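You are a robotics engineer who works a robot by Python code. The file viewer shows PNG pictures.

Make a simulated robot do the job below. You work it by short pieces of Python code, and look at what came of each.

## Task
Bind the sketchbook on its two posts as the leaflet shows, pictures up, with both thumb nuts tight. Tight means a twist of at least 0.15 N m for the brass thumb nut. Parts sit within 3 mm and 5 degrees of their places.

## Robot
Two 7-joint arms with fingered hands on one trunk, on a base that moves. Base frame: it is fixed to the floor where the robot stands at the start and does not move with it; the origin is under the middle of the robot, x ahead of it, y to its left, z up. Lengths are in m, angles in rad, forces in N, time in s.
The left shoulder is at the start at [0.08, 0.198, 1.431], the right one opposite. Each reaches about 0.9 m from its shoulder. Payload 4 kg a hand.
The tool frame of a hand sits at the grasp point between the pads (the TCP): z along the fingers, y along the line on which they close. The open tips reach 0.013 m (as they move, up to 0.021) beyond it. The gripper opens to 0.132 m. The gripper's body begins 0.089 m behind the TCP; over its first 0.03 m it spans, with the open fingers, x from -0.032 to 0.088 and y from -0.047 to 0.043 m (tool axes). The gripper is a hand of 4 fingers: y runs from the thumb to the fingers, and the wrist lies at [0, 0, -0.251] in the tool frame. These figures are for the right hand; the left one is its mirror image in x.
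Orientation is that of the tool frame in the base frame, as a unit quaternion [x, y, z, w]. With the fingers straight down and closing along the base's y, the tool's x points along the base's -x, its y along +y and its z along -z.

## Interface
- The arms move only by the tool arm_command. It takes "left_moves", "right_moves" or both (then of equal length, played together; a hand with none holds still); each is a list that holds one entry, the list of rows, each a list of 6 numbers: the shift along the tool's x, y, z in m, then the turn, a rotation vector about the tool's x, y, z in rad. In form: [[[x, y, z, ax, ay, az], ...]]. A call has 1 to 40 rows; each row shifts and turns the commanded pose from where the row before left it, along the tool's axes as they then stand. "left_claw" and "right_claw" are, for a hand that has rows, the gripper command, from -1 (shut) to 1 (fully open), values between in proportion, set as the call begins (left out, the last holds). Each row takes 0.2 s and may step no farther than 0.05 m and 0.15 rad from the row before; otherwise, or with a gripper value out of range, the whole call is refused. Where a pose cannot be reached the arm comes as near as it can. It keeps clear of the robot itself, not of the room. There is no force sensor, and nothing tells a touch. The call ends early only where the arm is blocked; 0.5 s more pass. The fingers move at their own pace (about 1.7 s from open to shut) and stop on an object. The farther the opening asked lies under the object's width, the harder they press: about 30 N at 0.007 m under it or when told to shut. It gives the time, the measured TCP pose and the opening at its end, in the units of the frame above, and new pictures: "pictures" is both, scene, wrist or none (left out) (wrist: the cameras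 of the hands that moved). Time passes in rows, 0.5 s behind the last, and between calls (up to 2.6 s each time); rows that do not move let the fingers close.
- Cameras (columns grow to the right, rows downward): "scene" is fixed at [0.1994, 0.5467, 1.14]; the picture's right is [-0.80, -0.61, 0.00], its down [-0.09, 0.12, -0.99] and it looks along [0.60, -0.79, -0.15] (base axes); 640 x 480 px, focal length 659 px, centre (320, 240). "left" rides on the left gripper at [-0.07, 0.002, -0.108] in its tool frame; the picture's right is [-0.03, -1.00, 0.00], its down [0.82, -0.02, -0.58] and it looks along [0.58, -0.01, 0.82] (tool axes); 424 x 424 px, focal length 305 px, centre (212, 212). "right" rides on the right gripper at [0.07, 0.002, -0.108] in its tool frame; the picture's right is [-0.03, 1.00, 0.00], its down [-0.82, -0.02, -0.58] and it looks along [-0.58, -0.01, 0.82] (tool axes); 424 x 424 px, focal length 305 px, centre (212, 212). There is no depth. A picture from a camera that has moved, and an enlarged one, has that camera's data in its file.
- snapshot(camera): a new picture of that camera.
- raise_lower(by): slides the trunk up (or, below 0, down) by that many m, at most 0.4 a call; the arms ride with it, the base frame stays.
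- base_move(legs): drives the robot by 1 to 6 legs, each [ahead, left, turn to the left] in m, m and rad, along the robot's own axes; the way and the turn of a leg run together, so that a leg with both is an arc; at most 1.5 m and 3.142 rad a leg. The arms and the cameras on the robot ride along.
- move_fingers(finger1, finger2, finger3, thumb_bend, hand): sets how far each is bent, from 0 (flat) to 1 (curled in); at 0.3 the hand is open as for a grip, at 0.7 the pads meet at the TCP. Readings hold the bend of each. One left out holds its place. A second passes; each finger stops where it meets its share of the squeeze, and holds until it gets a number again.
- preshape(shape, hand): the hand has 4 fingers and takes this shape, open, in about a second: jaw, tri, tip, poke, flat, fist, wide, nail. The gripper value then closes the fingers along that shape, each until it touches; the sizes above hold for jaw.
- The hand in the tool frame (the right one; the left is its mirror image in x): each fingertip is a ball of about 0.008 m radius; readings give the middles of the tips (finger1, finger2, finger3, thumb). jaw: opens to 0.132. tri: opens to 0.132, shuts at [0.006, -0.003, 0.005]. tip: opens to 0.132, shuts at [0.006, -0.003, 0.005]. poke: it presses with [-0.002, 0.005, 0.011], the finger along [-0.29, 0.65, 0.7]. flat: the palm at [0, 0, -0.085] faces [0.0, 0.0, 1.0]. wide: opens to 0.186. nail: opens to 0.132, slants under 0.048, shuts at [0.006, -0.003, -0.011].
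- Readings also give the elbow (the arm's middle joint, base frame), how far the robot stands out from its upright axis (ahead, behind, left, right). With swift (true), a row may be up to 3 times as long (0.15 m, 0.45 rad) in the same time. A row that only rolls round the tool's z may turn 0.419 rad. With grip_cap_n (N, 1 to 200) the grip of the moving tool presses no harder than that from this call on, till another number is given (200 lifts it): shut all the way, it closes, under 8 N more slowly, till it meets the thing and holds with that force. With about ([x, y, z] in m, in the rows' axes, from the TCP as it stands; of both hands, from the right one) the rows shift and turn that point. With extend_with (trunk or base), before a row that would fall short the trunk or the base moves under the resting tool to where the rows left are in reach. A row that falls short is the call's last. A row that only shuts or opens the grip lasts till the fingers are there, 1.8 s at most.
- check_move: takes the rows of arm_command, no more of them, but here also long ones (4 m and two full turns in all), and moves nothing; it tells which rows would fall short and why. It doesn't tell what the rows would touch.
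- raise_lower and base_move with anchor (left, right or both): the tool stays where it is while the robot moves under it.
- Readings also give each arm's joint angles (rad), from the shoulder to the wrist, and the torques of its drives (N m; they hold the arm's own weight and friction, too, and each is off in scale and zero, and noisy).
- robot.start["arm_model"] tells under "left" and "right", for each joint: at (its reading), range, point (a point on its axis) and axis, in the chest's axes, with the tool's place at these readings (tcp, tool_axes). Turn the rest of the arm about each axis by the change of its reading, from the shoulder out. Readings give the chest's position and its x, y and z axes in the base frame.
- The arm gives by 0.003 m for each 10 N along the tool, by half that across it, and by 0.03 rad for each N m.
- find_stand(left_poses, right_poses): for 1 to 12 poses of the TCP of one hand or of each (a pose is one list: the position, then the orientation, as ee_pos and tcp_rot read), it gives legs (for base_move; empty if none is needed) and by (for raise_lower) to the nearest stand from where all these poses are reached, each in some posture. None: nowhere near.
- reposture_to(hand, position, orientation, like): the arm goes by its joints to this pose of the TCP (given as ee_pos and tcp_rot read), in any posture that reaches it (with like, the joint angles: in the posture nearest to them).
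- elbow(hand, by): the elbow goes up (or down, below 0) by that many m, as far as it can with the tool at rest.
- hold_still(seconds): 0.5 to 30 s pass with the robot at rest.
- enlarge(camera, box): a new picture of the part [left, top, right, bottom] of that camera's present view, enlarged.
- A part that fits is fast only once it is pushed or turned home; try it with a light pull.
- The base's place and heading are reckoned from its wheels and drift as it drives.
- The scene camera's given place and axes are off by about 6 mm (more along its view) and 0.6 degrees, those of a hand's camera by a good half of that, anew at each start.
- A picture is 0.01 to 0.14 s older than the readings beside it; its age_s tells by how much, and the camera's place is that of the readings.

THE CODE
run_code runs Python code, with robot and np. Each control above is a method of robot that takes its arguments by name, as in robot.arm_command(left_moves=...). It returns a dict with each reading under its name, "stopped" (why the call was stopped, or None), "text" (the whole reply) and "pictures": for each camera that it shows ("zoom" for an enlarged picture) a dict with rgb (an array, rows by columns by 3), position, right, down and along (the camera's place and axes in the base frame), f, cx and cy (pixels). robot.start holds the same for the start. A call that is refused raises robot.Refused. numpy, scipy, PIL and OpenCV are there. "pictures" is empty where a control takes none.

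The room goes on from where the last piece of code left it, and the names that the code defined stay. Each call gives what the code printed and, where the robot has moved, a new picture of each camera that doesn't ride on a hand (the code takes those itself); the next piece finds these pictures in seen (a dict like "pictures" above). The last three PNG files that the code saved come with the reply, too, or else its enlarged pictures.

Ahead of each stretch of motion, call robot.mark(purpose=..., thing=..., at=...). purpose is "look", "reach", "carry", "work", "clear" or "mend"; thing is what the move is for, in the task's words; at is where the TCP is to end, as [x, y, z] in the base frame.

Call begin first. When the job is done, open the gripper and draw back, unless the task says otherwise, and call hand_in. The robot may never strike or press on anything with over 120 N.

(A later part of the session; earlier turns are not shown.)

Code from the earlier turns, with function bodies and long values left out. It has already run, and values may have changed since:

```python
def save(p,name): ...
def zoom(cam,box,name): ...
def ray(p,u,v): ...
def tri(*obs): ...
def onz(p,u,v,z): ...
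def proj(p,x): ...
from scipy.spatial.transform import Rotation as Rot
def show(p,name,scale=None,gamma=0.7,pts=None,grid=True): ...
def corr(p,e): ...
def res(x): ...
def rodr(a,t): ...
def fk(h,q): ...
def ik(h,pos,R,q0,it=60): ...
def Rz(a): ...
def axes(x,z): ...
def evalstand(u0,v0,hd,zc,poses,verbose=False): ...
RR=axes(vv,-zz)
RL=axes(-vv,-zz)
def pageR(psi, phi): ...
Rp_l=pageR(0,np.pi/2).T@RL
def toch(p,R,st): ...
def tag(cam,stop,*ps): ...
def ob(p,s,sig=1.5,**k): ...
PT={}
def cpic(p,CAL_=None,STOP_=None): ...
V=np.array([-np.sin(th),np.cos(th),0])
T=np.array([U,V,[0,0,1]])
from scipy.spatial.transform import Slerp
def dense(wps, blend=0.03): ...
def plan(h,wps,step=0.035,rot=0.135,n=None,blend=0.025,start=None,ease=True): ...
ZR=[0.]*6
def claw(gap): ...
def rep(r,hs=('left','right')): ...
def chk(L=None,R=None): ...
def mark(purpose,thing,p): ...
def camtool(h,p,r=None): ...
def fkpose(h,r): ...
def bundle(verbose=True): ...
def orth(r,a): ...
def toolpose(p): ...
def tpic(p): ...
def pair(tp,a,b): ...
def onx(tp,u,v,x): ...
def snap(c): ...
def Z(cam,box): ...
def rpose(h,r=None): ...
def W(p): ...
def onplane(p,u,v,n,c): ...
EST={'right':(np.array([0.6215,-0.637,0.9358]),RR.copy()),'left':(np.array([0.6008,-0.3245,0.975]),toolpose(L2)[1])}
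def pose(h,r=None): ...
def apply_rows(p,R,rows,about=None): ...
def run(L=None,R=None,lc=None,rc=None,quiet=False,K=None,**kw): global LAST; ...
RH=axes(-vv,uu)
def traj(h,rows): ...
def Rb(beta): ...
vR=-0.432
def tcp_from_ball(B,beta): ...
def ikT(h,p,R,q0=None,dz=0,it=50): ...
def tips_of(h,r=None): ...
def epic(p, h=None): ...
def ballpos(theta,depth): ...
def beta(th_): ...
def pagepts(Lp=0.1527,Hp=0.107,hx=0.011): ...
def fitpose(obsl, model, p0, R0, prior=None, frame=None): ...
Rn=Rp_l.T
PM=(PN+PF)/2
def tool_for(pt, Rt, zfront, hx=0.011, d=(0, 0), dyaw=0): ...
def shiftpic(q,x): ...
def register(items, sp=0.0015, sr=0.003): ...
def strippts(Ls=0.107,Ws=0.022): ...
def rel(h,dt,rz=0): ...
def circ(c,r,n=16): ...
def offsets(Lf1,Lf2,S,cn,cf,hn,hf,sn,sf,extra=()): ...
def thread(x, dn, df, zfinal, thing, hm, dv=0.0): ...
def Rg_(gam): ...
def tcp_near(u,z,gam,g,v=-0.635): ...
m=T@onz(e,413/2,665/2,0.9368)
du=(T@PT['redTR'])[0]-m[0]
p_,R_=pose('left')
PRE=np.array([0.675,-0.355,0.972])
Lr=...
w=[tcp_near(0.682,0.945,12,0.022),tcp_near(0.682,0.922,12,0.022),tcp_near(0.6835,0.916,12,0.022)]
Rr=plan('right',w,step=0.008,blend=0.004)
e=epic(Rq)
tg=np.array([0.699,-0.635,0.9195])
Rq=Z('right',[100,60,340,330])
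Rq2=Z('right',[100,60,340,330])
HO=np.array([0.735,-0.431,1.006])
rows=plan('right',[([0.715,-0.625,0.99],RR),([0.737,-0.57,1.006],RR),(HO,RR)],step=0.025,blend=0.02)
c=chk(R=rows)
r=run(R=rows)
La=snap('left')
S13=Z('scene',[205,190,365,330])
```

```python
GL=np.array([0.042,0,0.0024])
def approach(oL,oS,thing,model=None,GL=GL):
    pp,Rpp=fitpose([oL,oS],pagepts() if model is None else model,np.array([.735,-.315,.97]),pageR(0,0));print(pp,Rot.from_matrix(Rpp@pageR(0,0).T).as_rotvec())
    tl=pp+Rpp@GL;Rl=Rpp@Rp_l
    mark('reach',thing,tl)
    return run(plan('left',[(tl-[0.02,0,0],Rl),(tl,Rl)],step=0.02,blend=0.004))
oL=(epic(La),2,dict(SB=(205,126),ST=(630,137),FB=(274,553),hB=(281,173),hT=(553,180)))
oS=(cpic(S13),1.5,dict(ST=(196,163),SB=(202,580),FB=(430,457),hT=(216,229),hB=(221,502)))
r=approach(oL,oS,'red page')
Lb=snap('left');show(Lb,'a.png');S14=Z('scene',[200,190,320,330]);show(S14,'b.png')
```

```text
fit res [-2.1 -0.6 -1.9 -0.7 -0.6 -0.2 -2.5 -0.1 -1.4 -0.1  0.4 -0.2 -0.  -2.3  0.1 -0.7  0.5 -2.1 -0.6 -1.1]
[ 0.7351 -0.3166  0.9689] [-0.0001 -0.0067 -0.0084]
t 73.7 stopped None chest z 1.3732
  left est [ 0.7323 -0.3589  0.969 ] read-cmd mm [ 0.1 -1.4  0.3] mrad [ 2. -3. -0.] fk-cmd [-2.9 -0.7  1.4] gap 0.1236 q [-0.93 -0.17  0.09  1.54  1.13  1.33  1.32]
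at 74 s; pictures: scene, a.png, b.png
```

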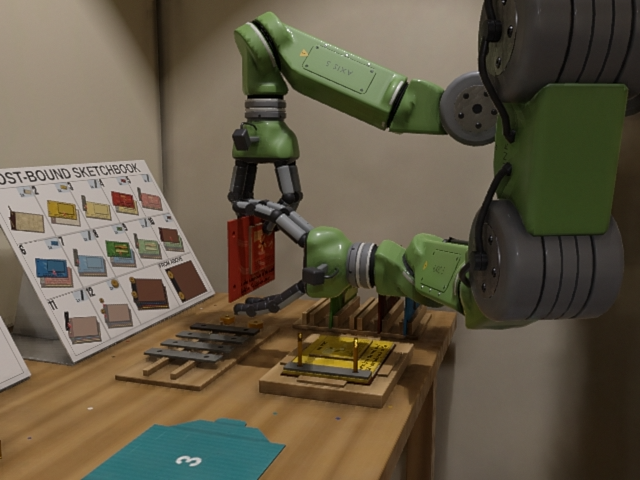

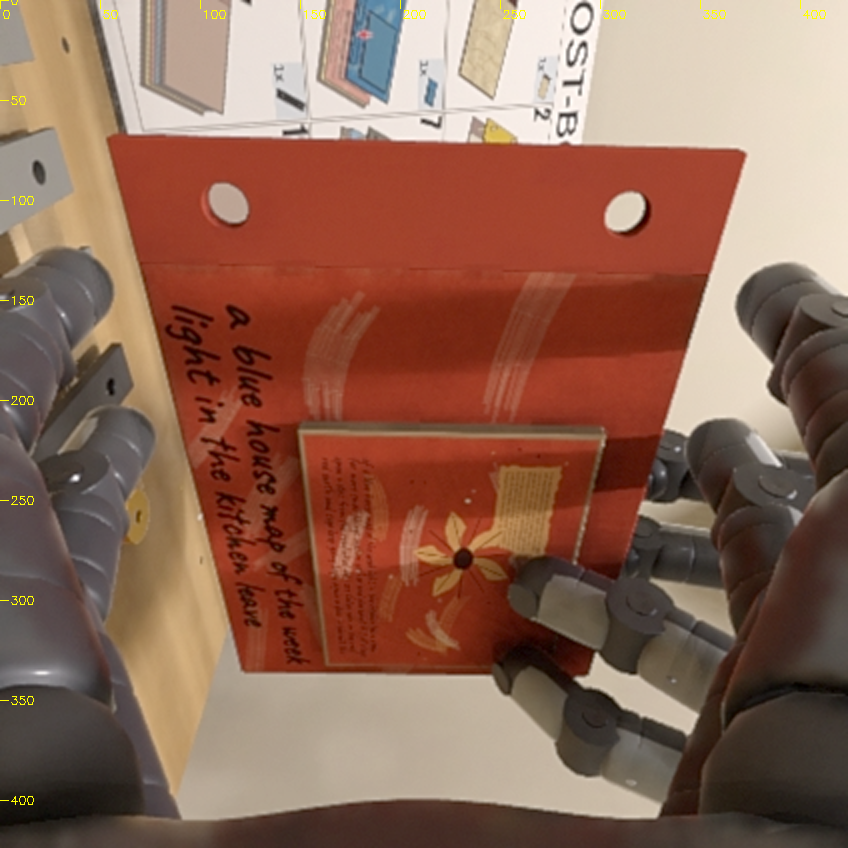

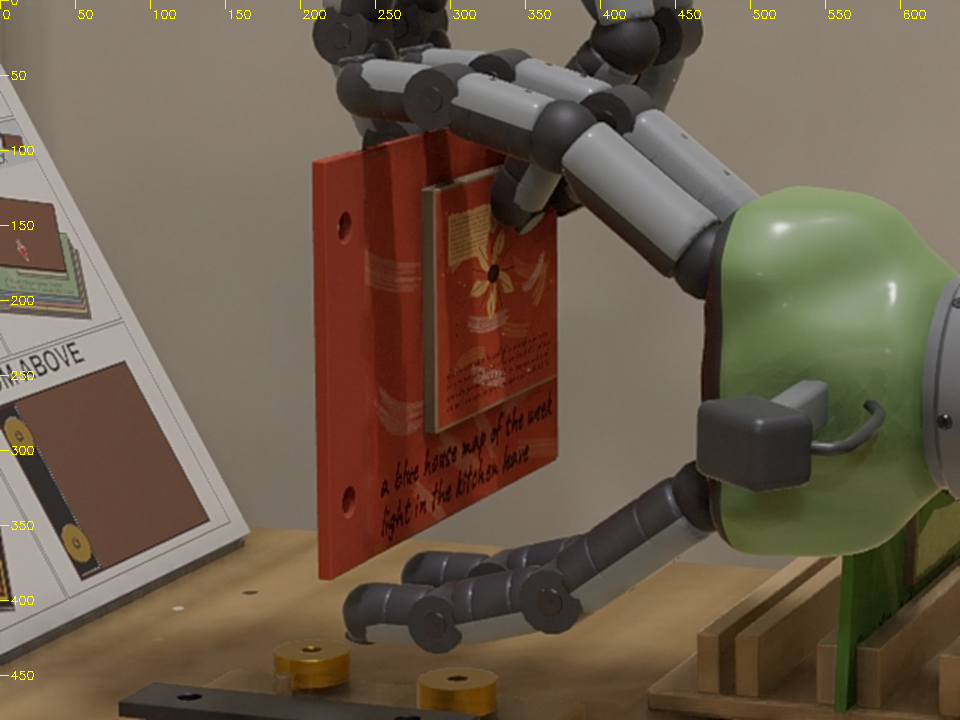

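```python
def inhand(pic,d,model=None,t0=None,prior=None):
    pt,Rt=fitpose([(tpic(pic),2,d)],pagepts() if model is None else model,-Rn@GL if t0 is None else np.array(t0),Rn,frame='own',prior=prior);print(pt,Rot.from_matrix(Rt@Rn.T).as_rotvec());return pt,Rt
pt,Rt=inhand(Lb,dict(SB=(109,137),ST=(745,154),FB=(243,671),hB=(225,205),hT=(627,213)))
if abs(pt[2]-0.002)<0.0015 and abs(pt[1])<0.002:
    r=run([ZR],lc=-1,grip_cap_n=12);print(r['left_fingertips'])
    show(snap('left'),'a.png');show(Z('scene',[200,190,320,330]),'b.png')
```

```text
fit res [-0.1 -0.6 -0.3 -1.   0.1 -0.   0.2  0.4  0.1  1.2]
[-0.045  -0.0002  0.0034] [-0.0036 -0.0013  0.0021]
t 75.3 stopped None chest z 1.3732
  left est [ 0.7323 -0.3591  0.9691] read-cmd mm [-0.  -0.6  0.4] mrad [ 1. -2. -0.] fk-cmd [-3.5  0.6  0.9] gap 0.105 q [-0.93 -0.18  0.09  1.54  1.13  1.33  1.32]
[[-0.018, 0.06, 0.0063], [0.0173, 0.0599, 0.0054], [0.0181, -0.06, 0.0052], [-0.0181, -0.0598, 0.0056]]
at 75 s; pictures: scene, a.png, b.png
```

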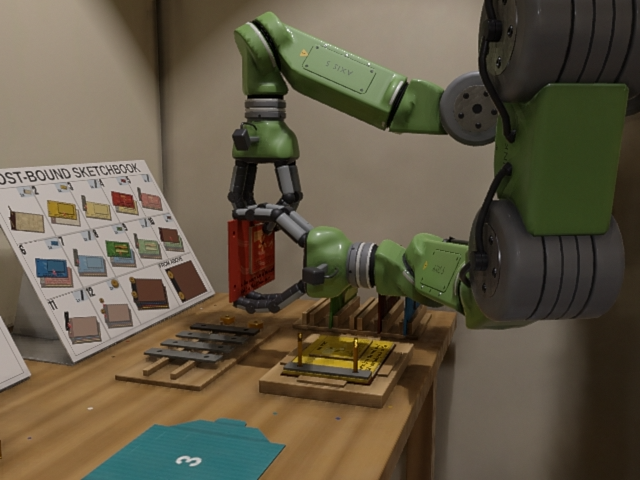

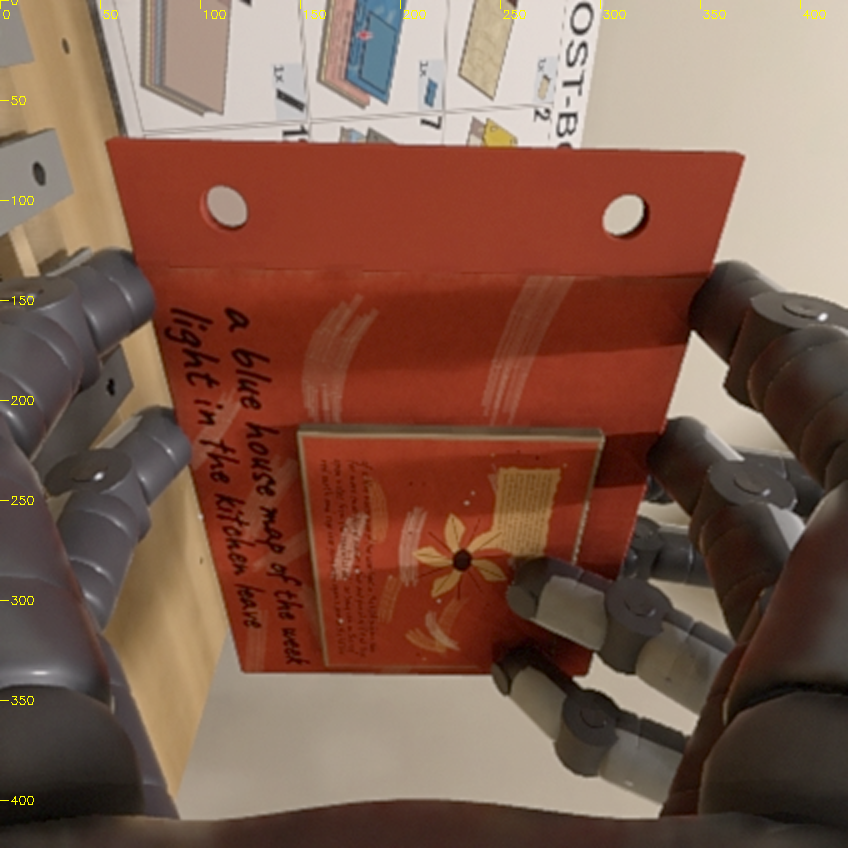

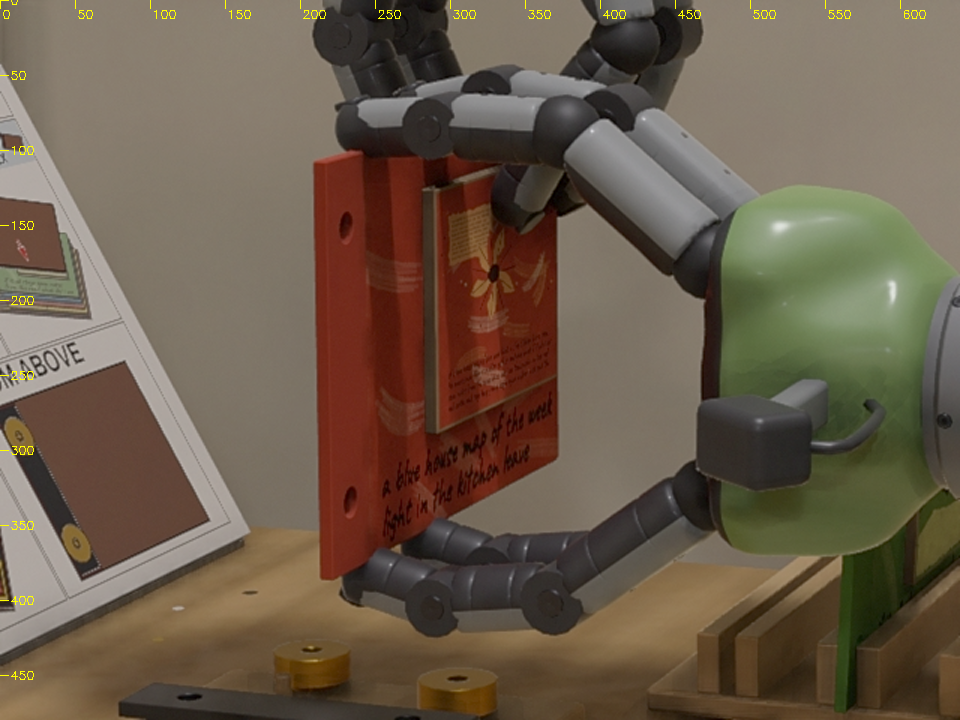

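```python
Lc=snap('left')
pt,Rt=inhand(Lc,dict(SB=(107,140),ST=(744,156),FB=(241,671),hB=(224,207),hT=(626,215)))
def carry_rows(pt,Rt,hx=0.011,gap=0.006,th=0.0037):
    tg,Rg=tool_for(pt,Rt,PM[2]+th+gap,hx=hx)
    Rmid=Slerp([0,1],Rot.from_matrix([pose('left')[1],Rg]))
    return plan('left',[([0.64,-0.335,0.985],Rmid(0.7).as_matrix()),(tg+[0,0,0.04],Rg),(tg,Rg)],step=0.022,rot=0.125,blend=0.02),tg
Lr,tg=carry_rows(pt,Rt)
def tcp_far(u,z,gam,g,v=-0.635):
    R=Rg_(gam);return np.array([u,v,z])-(g/2+0.008)*R[:,1]-0.005*R[:,2],R
hb=tcp_far(0.5495,0.962,-10,0.020)
Rr=[ZR,ZR]+plan('right',[([0.735,-0.47,1.028],RR),([0.725,-0.55,1.02],RR),([0.60,-0.625,0.985],Rg_(-5)),hb],step=0.03)
Lr=[ZR]*6+Lr
print(len(Lr),len(Rr),hb[0]);c=chk(Lr,Rr)
if 'every row is in reach' in c['text']:
    mark('carry','red page',tg)
    r=run(Lr,Rr,rc=claw(0.020))
    Lf1=Z('left',[45,30,145,130]);Lf2=Z('left',[280,35,380,135]);show(Lf1,'a.png');show(Lf2,'b.png');S16=Z('scene',[270,305,390,395]);show(S16,'c.png')
```

```text
fit res [-0.2 -1.  -0.5 -0.7  0.5  0.   0.2  0.6  0.2  1.2]
[-0.0447 -0.0002  0.003 ] [-0.0149 -0.008   0.0047]
22 15 [ 0.5309 -0.635   0.9638]
right hand would fall short: row 14 (row 14: the arm would meet the robot's body; short by 0.027 m and 0.035 rad; another posture of the arm reaches the last pose; with extend_with the robot looks for a place from which the rows are in reach)
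left fingertips at the last pose, as now bent (base frame): [[0.603, -0.118, 0.898], [0.615, -0.152, 0.899], [0.728, -0.113, 0.901], [0.717, -0.079, 0.9]]
right fingertips at the last pose, as now bent (base frame): [[0.71, -0.411, 0.96], [0.722, -0.445, 0.96], [0.705, -0.451, 0.957], [0.693, -0.417, 0.957]]
at 75 s; pictures: scene
```

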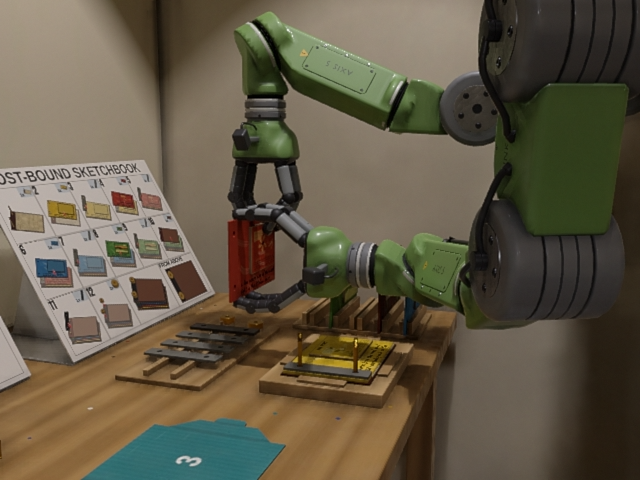

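```python
Rr=[ZR,ZR]+plan('right',[([0.735,-0.47,1.028],RR),([0.725,-0.55,1.02],RR),([0.63,-0.62,0.985],RR)],step=0.03)
c=chk(Lr,Rr)
if 'every row is in reach' in c['text']:
    mark('carry','red page',tg)
    r=run(Lr,Rr,rc=claw(0.020))
    Lf1=Z('left',[45,30,145,130]);Lf2=Z('left',[280,35,380,135]);show(Lf1,'a.png');show(Lf2,'b.png');S16=Z('scene',[270,305,390,395]);show(S16,'c.png')
```

```text
every row is in reach
left fingertips at the last pose, as now bent (base frame): [[0.603, -0.118, 0.898], [0.615, -0.152, 0.899], [0.728, -0.113, 0.901], [0.717, -0.079, 0.9]]
right fingertips at the last pose, as now bent (base frame): [[0.798, -0.365, 0.98], [0.81, -0.399, 0.98], [0.793, -0.405, 0.98], [0.781, -0.371, 0.98]]
t 81.1 stopped None chest z 1.3733
  left est [ 0.5936 -0.3234  0.9055] read-cmd mm [ 0.2 -0.6  0.6] mrad [-2. -2. -3.] fk-cmd [-0.4  1.2  2.1] gap 0.1045 q [-0.57 -0.31  0.62  1.69  2.06  2.61 -0.3 ]
  right est [ 0.6302 -0.6201  0.9849] read-cmd mm [ 0.9 -0.4 -0.6] mrad [-0.  0. -0.] fk-cmd [-0.6  2.1  0.8] gap 0.0208 q [ 0.17 -0.45  1.42  1.    2.11  2.56  1.74]
at 81 s; pictures: scene, a.png, b.png, c.png
```

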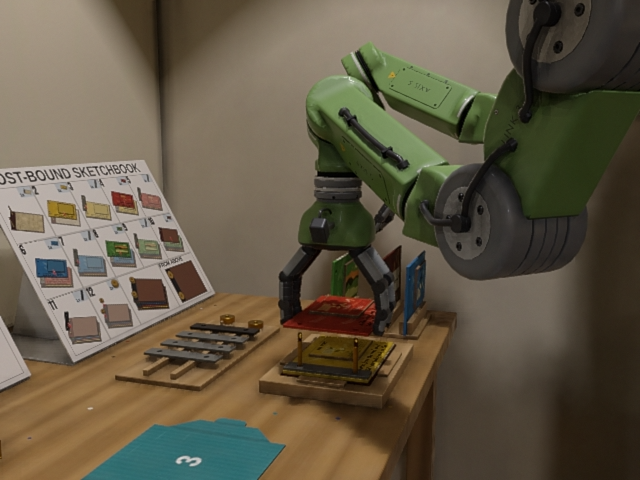

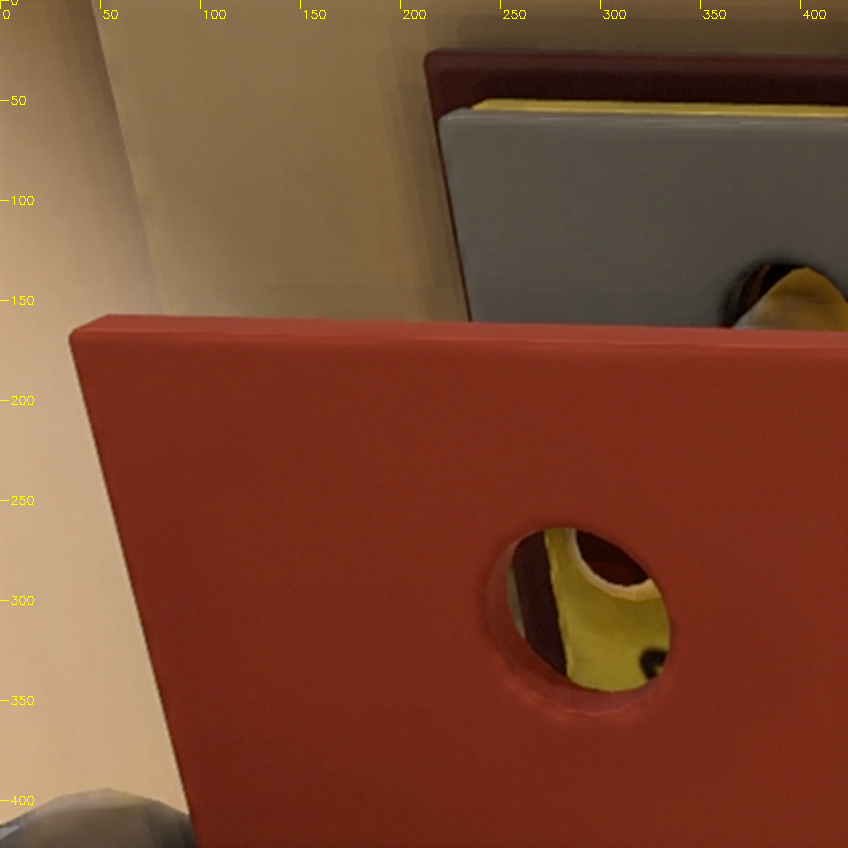

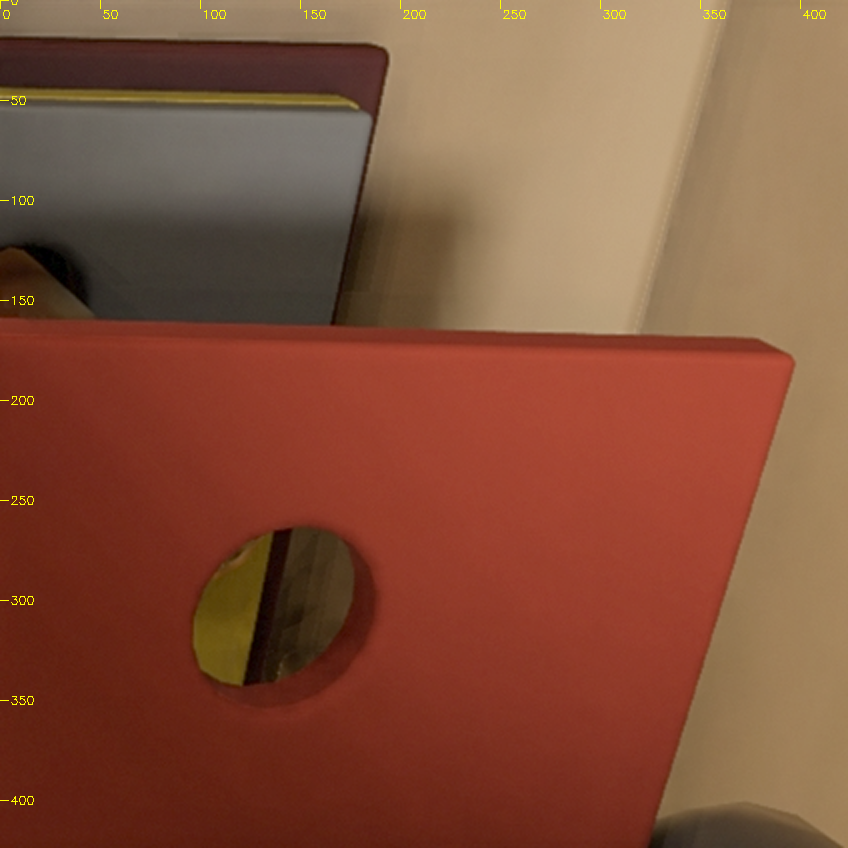

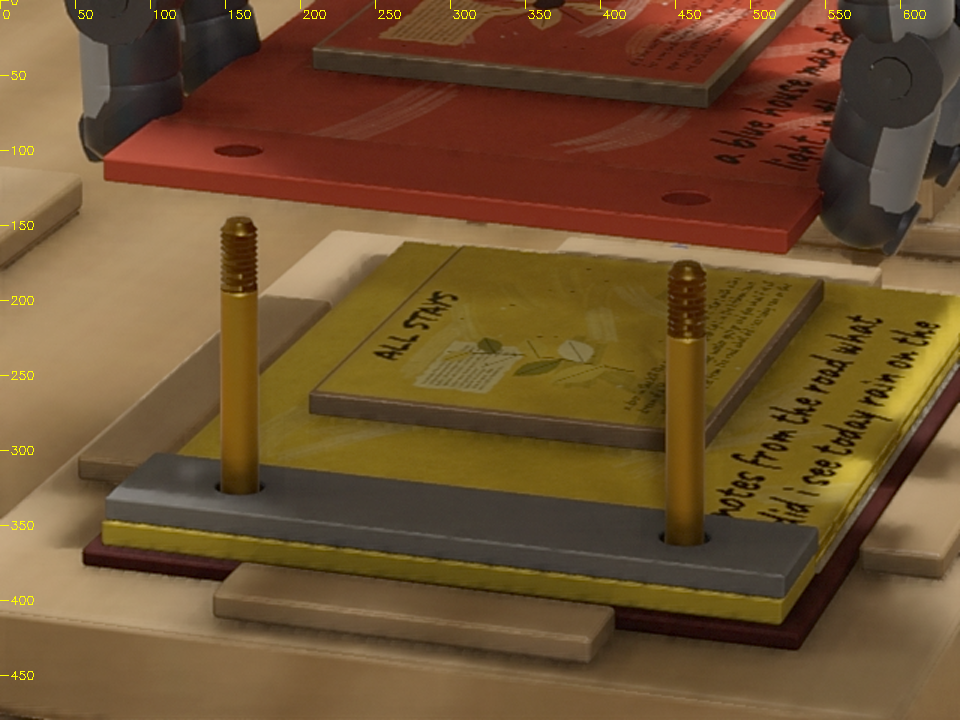

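```python
x,dn,df,e1,e2=offsets(Lf1,Lf2,S16,(423,58),(390,53),(578,621),(285,617),(686,199),(239,151),extra=[(0,PT['ntip'],(622,538))])
hm=pt+Rt@[0.011,0,0]
if max(np.abs(dn[:2]).max(),np.abs(df[:2]).max())<0.004 and np.abs(dn-df)[:2].max()<0.0012:
    r=thread(x,dn,df,0.858,'red page',hm)
    show(snap('left'),'a.png');S22=Z('scene',[270,315,390,405]);show(S22,'b.png')
```

```text
reg shift mm [ 0.2 -1.   0.5] mrad [ 0.  -1.4 -5.6] res [ 0.4 -1.6 -0.   1.2 -0.3  0.4]
near hole - post [ 0.3 -0.8  9.9] [0.0, 0.0] far [ 0.2 -1.  10.6] [0.0001, 0.0001]
t 83.4 stopped None chest z 1.3733
  left est [ 0.5938 -0.3231  0.8576] read-cmd mm [ 0.8  1.6 -1.6] mrad [-1.  4.  3.] fk-cmd [-0.4  4.5  0. ] gap 0.1043 q [-0.56 -0.25  0.43  1.7   2.25  2.37 -0.11]
at 83 s; pictures: scene, a.png, b.png
```

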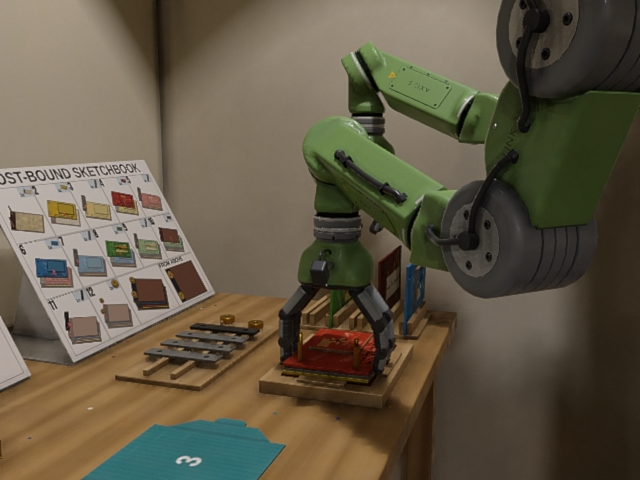

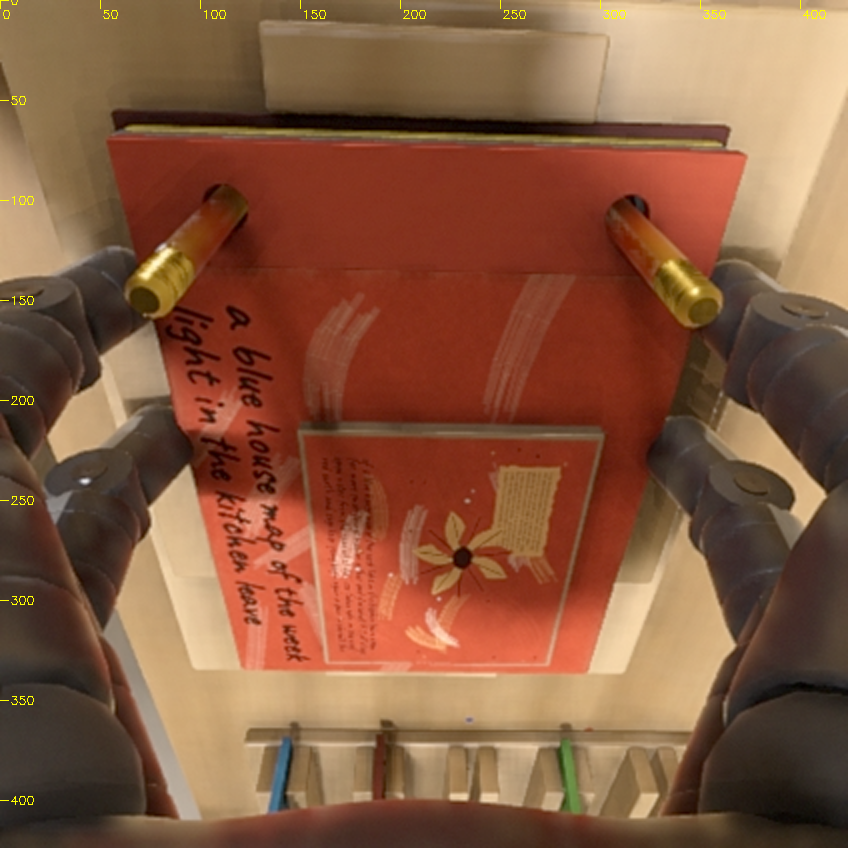

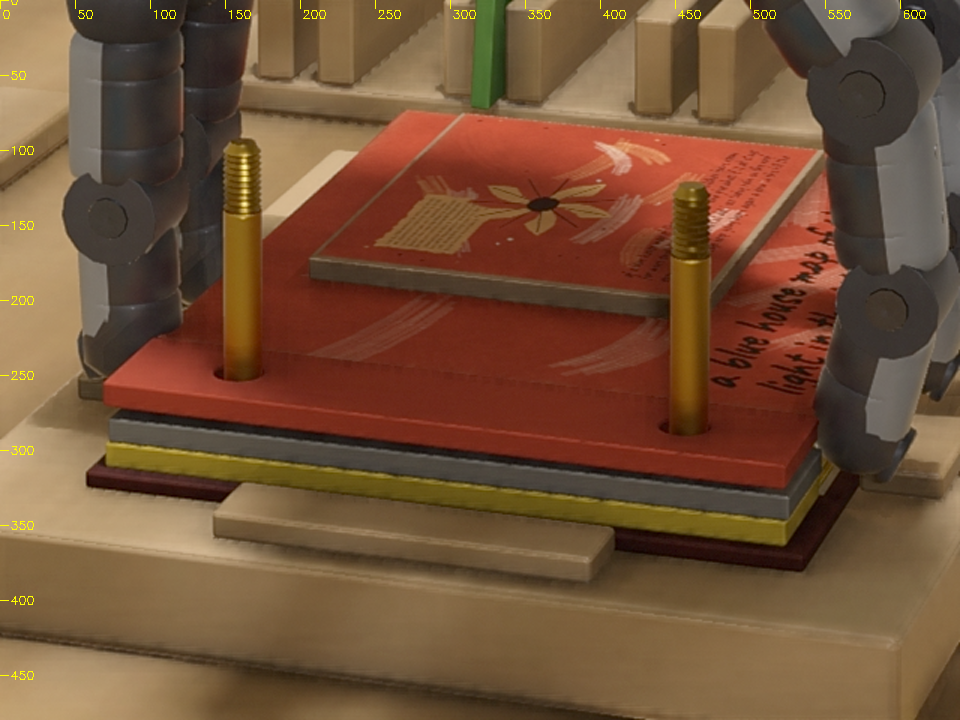

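```python
def release_and_go(thing,nxt,tgt,Rt_):
    p_,R_=pose('left')
    mark('clear',thing,[p_[0],p_[1],0.925])
    run([ZR,ZR],lc=claw(0.122),quiet=True)
    S=Z('scene',[270,315,390,405])
    tgt=np.array(tgt)
    rows=plan('left',[([p_[0],p_[1]-0.002,0.925],RL),(tgt+[-0.04,0,0.07],Rt_),(tgt+[0,0,0.04],Rt_),(tgt+[0,0,0.012],Rt_)],step=0.035,blend=0.016)
    st_=apply_rows(p_,R_,rows);rows+=plan('left',[(tgt,Rt_)],step=0.006,start=st_,ease=False)
    c=chk(rows)
    if 'every row is in reach' not in c['text']: return S
    mark('reach',nxt,tgt);run(rows);return S
RS=RL@Rz(0.007)
S18=release_and_go('red page','second spacer strip',[0.8043,-0.2838,0.8437],RS)
show(S18,'a.png');Lg=snap('left');show(Lg,'b.png')
```

```text
every row is in reach
left fingertips at the last pose, as now bent (base frame): [[0.781, -0.014, 0.838], [0.792, -0.048, 0.837], [0.923, -0.005, 0.838], [0.912, 0.029, 0.837]]
t 87.8 stopped None chest z 1.3764
  left est [ 0.8041 -0.283   0.8435] read-cmd mm [-1.4  1.3  0.8] mrad [ 1. -2. -2.] fk-cmd [-0.8  1.1  1.2] gap 0.1225 q [-0.2   0.32  0.29  1.08  2.44  2.06 -0.3 ]
at 88 s; pictures: scene, a.png, b.png
```

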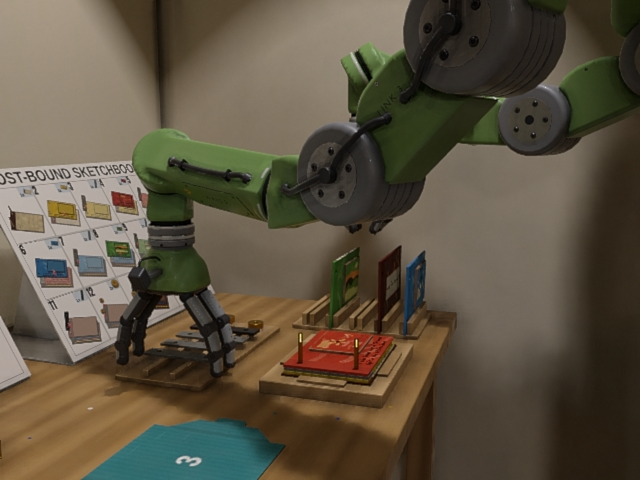

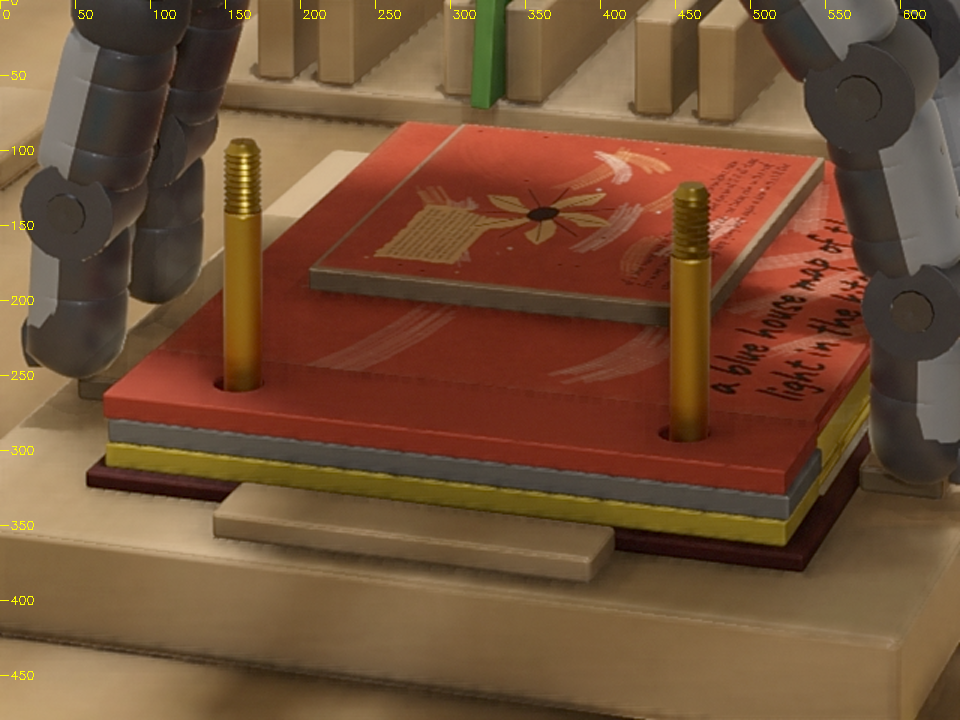

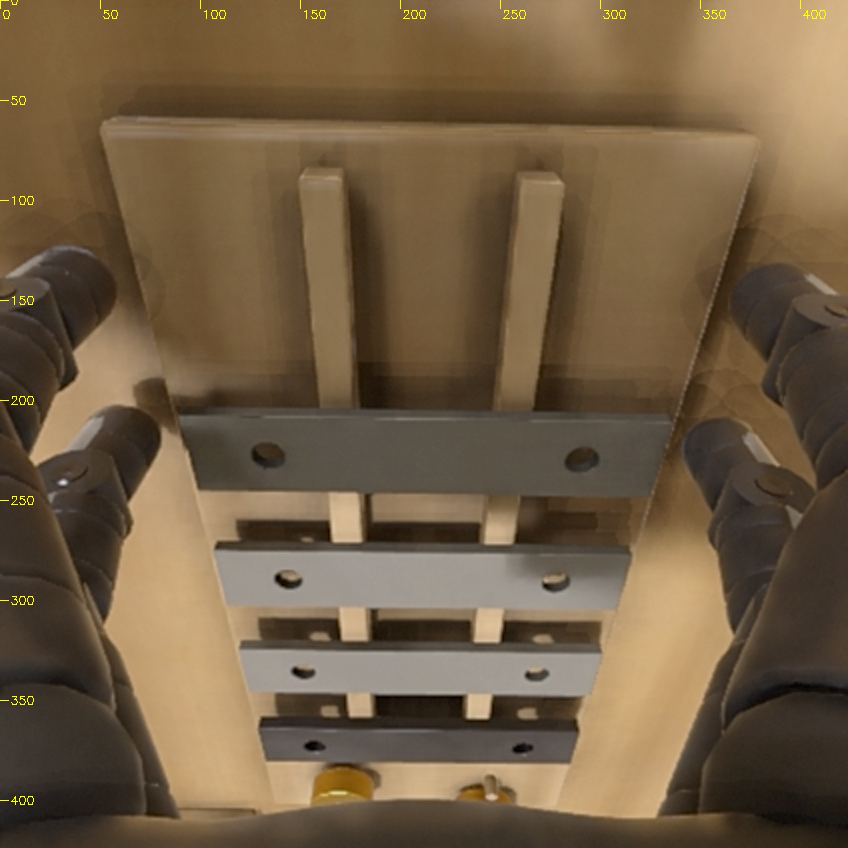

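```python
SPR=[1,1,1,.008,.004,1]
pt,Rt=inhand(Lg,dict(SB=(179,413),ST=(673,420),FB=(197,490),FT=(650,497),hB=(268,455),hT=(582,459)),strippts(),[0.018,0,0.003],SPR)
def pinch_strip(pt,thing):
    d=np.array([pt[0]-0.018,pt[1],pt[2]-0.002]);print('off',d)
    rows=plan('left',[rel('left',d)],ease=False) if np.abs(d).max()>0.0022 else []
    if rows: run(rows,quiet=True)
    run([ZR],lc=claw(0.088),grip_cap_n=10,quiet=True)
    mark('carry',thing,pose('left')[0]+[0,0,0.015])
    r=run(plan('left',[rel('left',[0,0,-0.015])],step=0.008));print(r['left_fingertips'])
pinch_strip(pt,'second spacer strip')
Lh=snap('left');show(Lh,'a.png')
```

```text
fit res [-0.3  0.  -0.2  0.3  0.7  0.1 -0.3 -0.2 -0.6 -0.2  0.7  0.1  0.  -0.  -0.  -0.1  0.1 -0. ]
[ 0.0202 -0.0011  0.0013] [-0.0005  0.0002 -0.0051]
off [ 0.0022 -0.0011 -0.0007]
t 90.9 stopped None chest z 1.3764
  left est [ 0.8036 -0.2829  0.8589] read-cmd mm [-0.7 -0.6  0.7] mrad [ 1. -1. -1.] fk-cmd [ 0.2 -0.7  0.6] gap 0.0944 q [-0.2   0.3   0.32  1.09  2.41  2.12 -0.34]
[[-0.0174, 0.0519, 0.0047], [0.017, 0.0604, 0.004], [0.0186, -0.0587, 0.0046], [-0.0173, -0.052, 0.0062]]
at 92 s; pictures: scene, a.png
```

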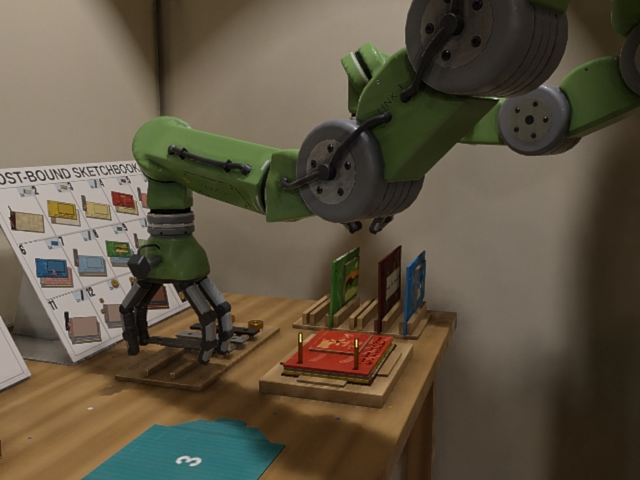

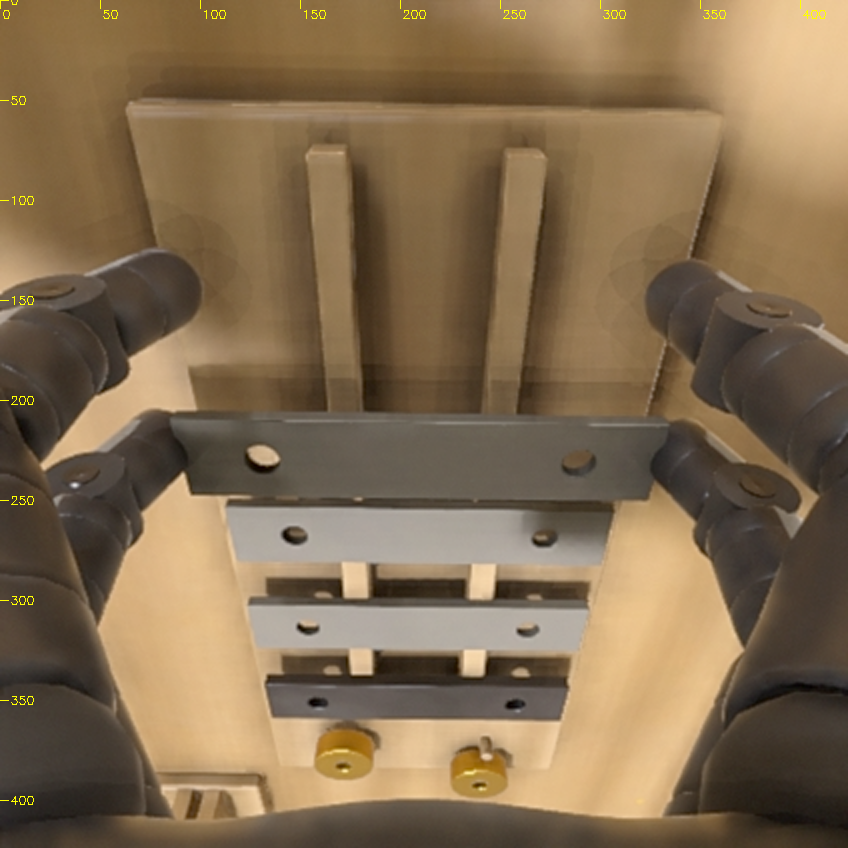

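```python
def carry_strip(pt,Rt,thing,th=0.0037):
    global Lf1,Lf2,S16
    tg,Rg=tool_for(pt,Rt,PM[2]+th+0.006,hx=0,d=(-0.001,0.0005))
    p_,R_=pose('left')
    rows=plan('left',[(p_+[-0.02,0,0.065],R_),(tg+[0.02,0,0.025],Rg),(tg+[0,0,0.012],Rg),(tg,Rg)],step=0.03,blend=0.014)
    mark('carry',thing,tg);run(rows)
    Lf1=Z('left',[80,130,200,250]);Lf2=Z('left',[230,135,350,255]);show(Lf1,'a.png');show(Lf2,'b.png');S16=Z('scene',[270,305,390,395]);show(S16,'c.png')
pt,Rt=inhand(Lh,dict(SB=(171,415),ST=(670,423),FB=(190,493),FT=(648,499),hB=(263,458),hT=(579,463)),strippts(),[0.018,0,0.003],SPR)
carry_strip(pt,Rt,'second spacer strip')
```

```text
fit res [ 0.1  0.2  0.1  0.1  0.9  0.1 -0.5  0.4 -1.2 -0.4  0.6 -0.4  0.  -0.  -0.  -0.2  0.  -0. ]
[ 0.0199 -0.0001 -0.0001] [-0.0016  0.0001 -0.0036]
t 94.8 stopped None chest z 1.372
  left est [ 0.5929 -0.2697  0.9018] read-cmd mm [ 1.3 -2.1 -0.4] mrad [ 1. -0. -4.] fk-cmd [-1.4 -0.4 -0. ] gap 0.0941 q [-0.44 -0.43  0.65  1.76  2.06  2.62 -0.44]
at 97 s; pictures: scene, a.png, b.png, c.png
```

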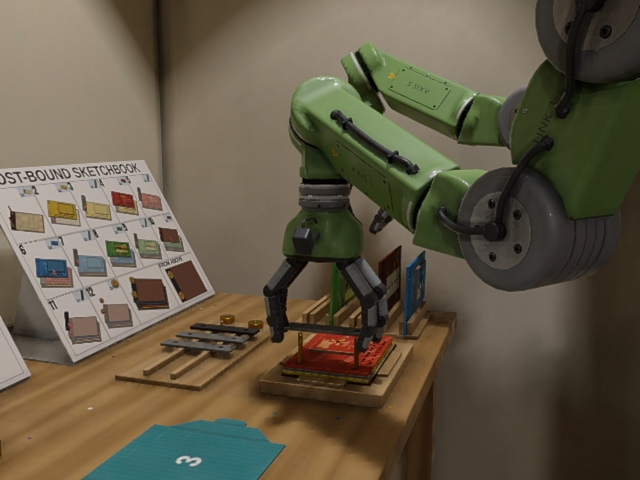

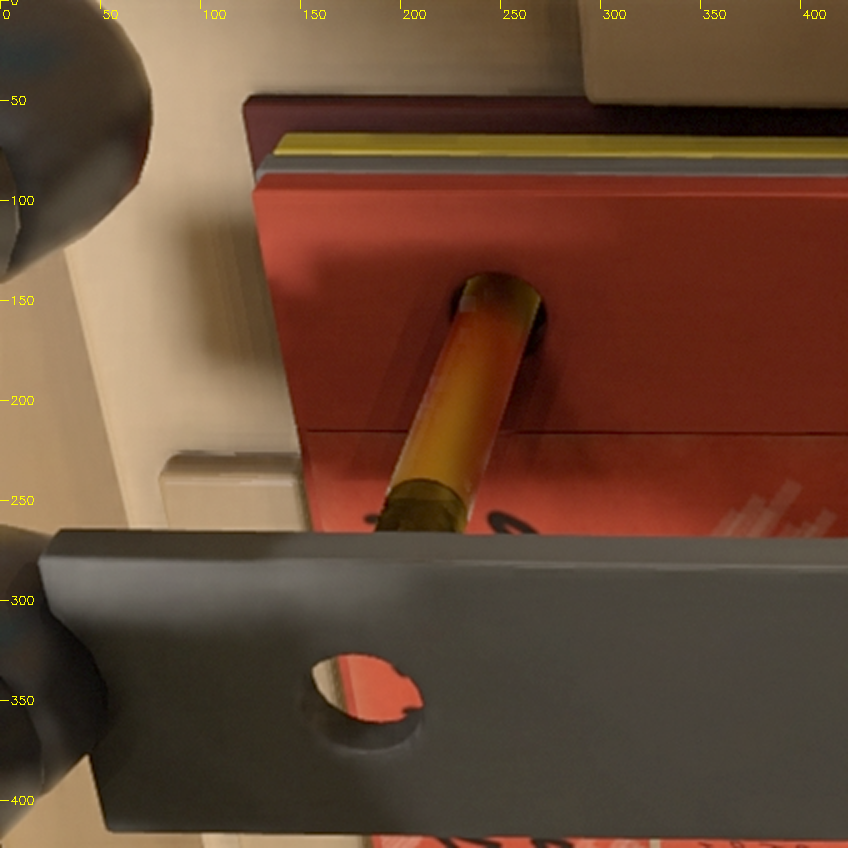

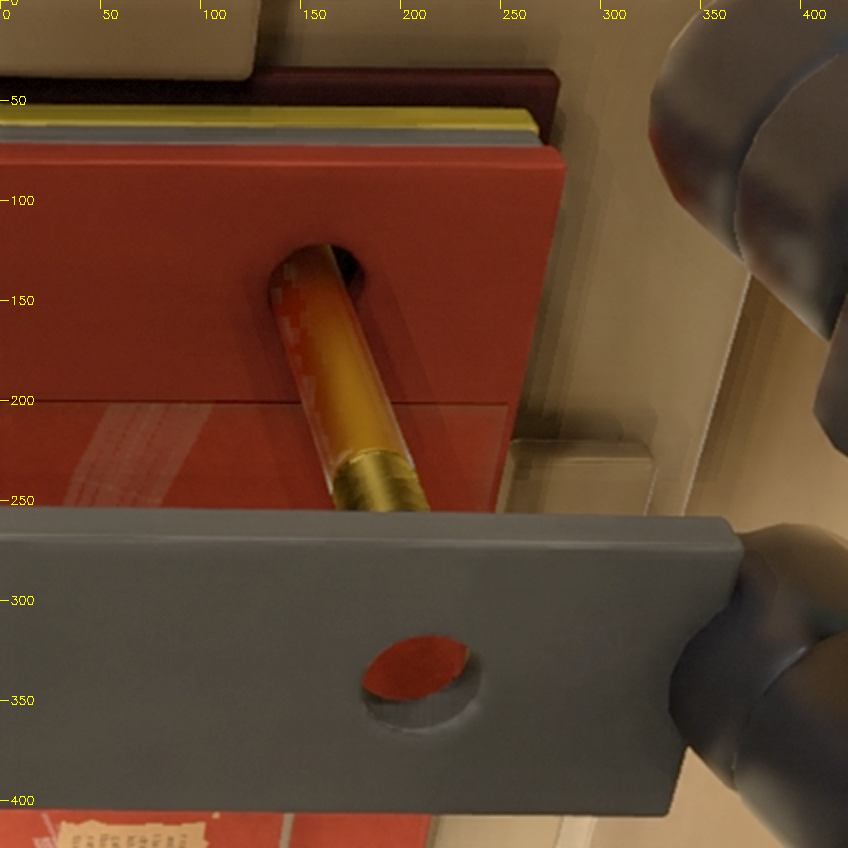

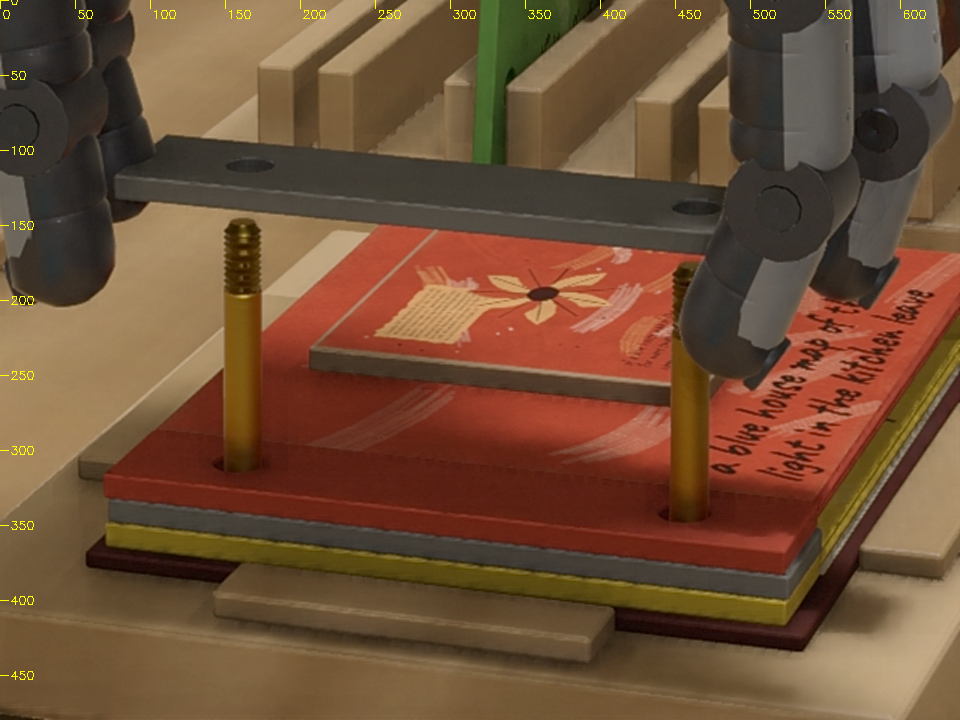

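```python
def sshift(S,tf):
    q=dict(S);d=np.array(tf)/1.5-proj(cpic(S),PT['ftip']);q['cx']=S['cx']+d[0];q['cy']=S['cy']+d[1];print('scene shift px',d);return q
x,dn,df,e1,e2=offsets(Lf1,Lf2,sshift(S16,(243,221.5)),(242,104),(561,80),(362,702),(421,683),(695,208),(250,165))
def okoff(dn,df): return max(np.abs(dn[:2]).max(),np.abs(df[:2]).max())<0.004 and np.abs(dn-df)[:2].max()<0.0013
if okoff(dn,df):
    r=thread(x,dn,df,0.862,'second spacer strip',pt,dv=-0.0002)
    show(snap('left'),'a.png');S22=Z('scene',[270,315,390,405]);show(S22,'b.png')
```

```text
scene shift px [3.7983 1.7824]
  reg shift mm [ 0.2 -1.2 -0.2] mrad [-0.8 -1.9 -4.1] res [ 0.2 -1.5 -0.2  1.7]
near hole - post [-0.2 -1.7  8.9] [0.0003, 0.0003] far [-0.2 -2.8  8.3] [0.0001, 0.0001]
t 99.7 stopped None chest z 1.372
  left est [ 0.5926 -0.2684  0.8619] read-cmd mm [-2.   2.  -0.5] mrad [-0.  2.  1.] fk-cmd [-3.3  2.1  1.7] gap 0.0941 q [-0.43 -0.38  0.48  1.78  2.21  2.42 -0.28]
at 101 s; pictures: scene, a.png, b.png
```

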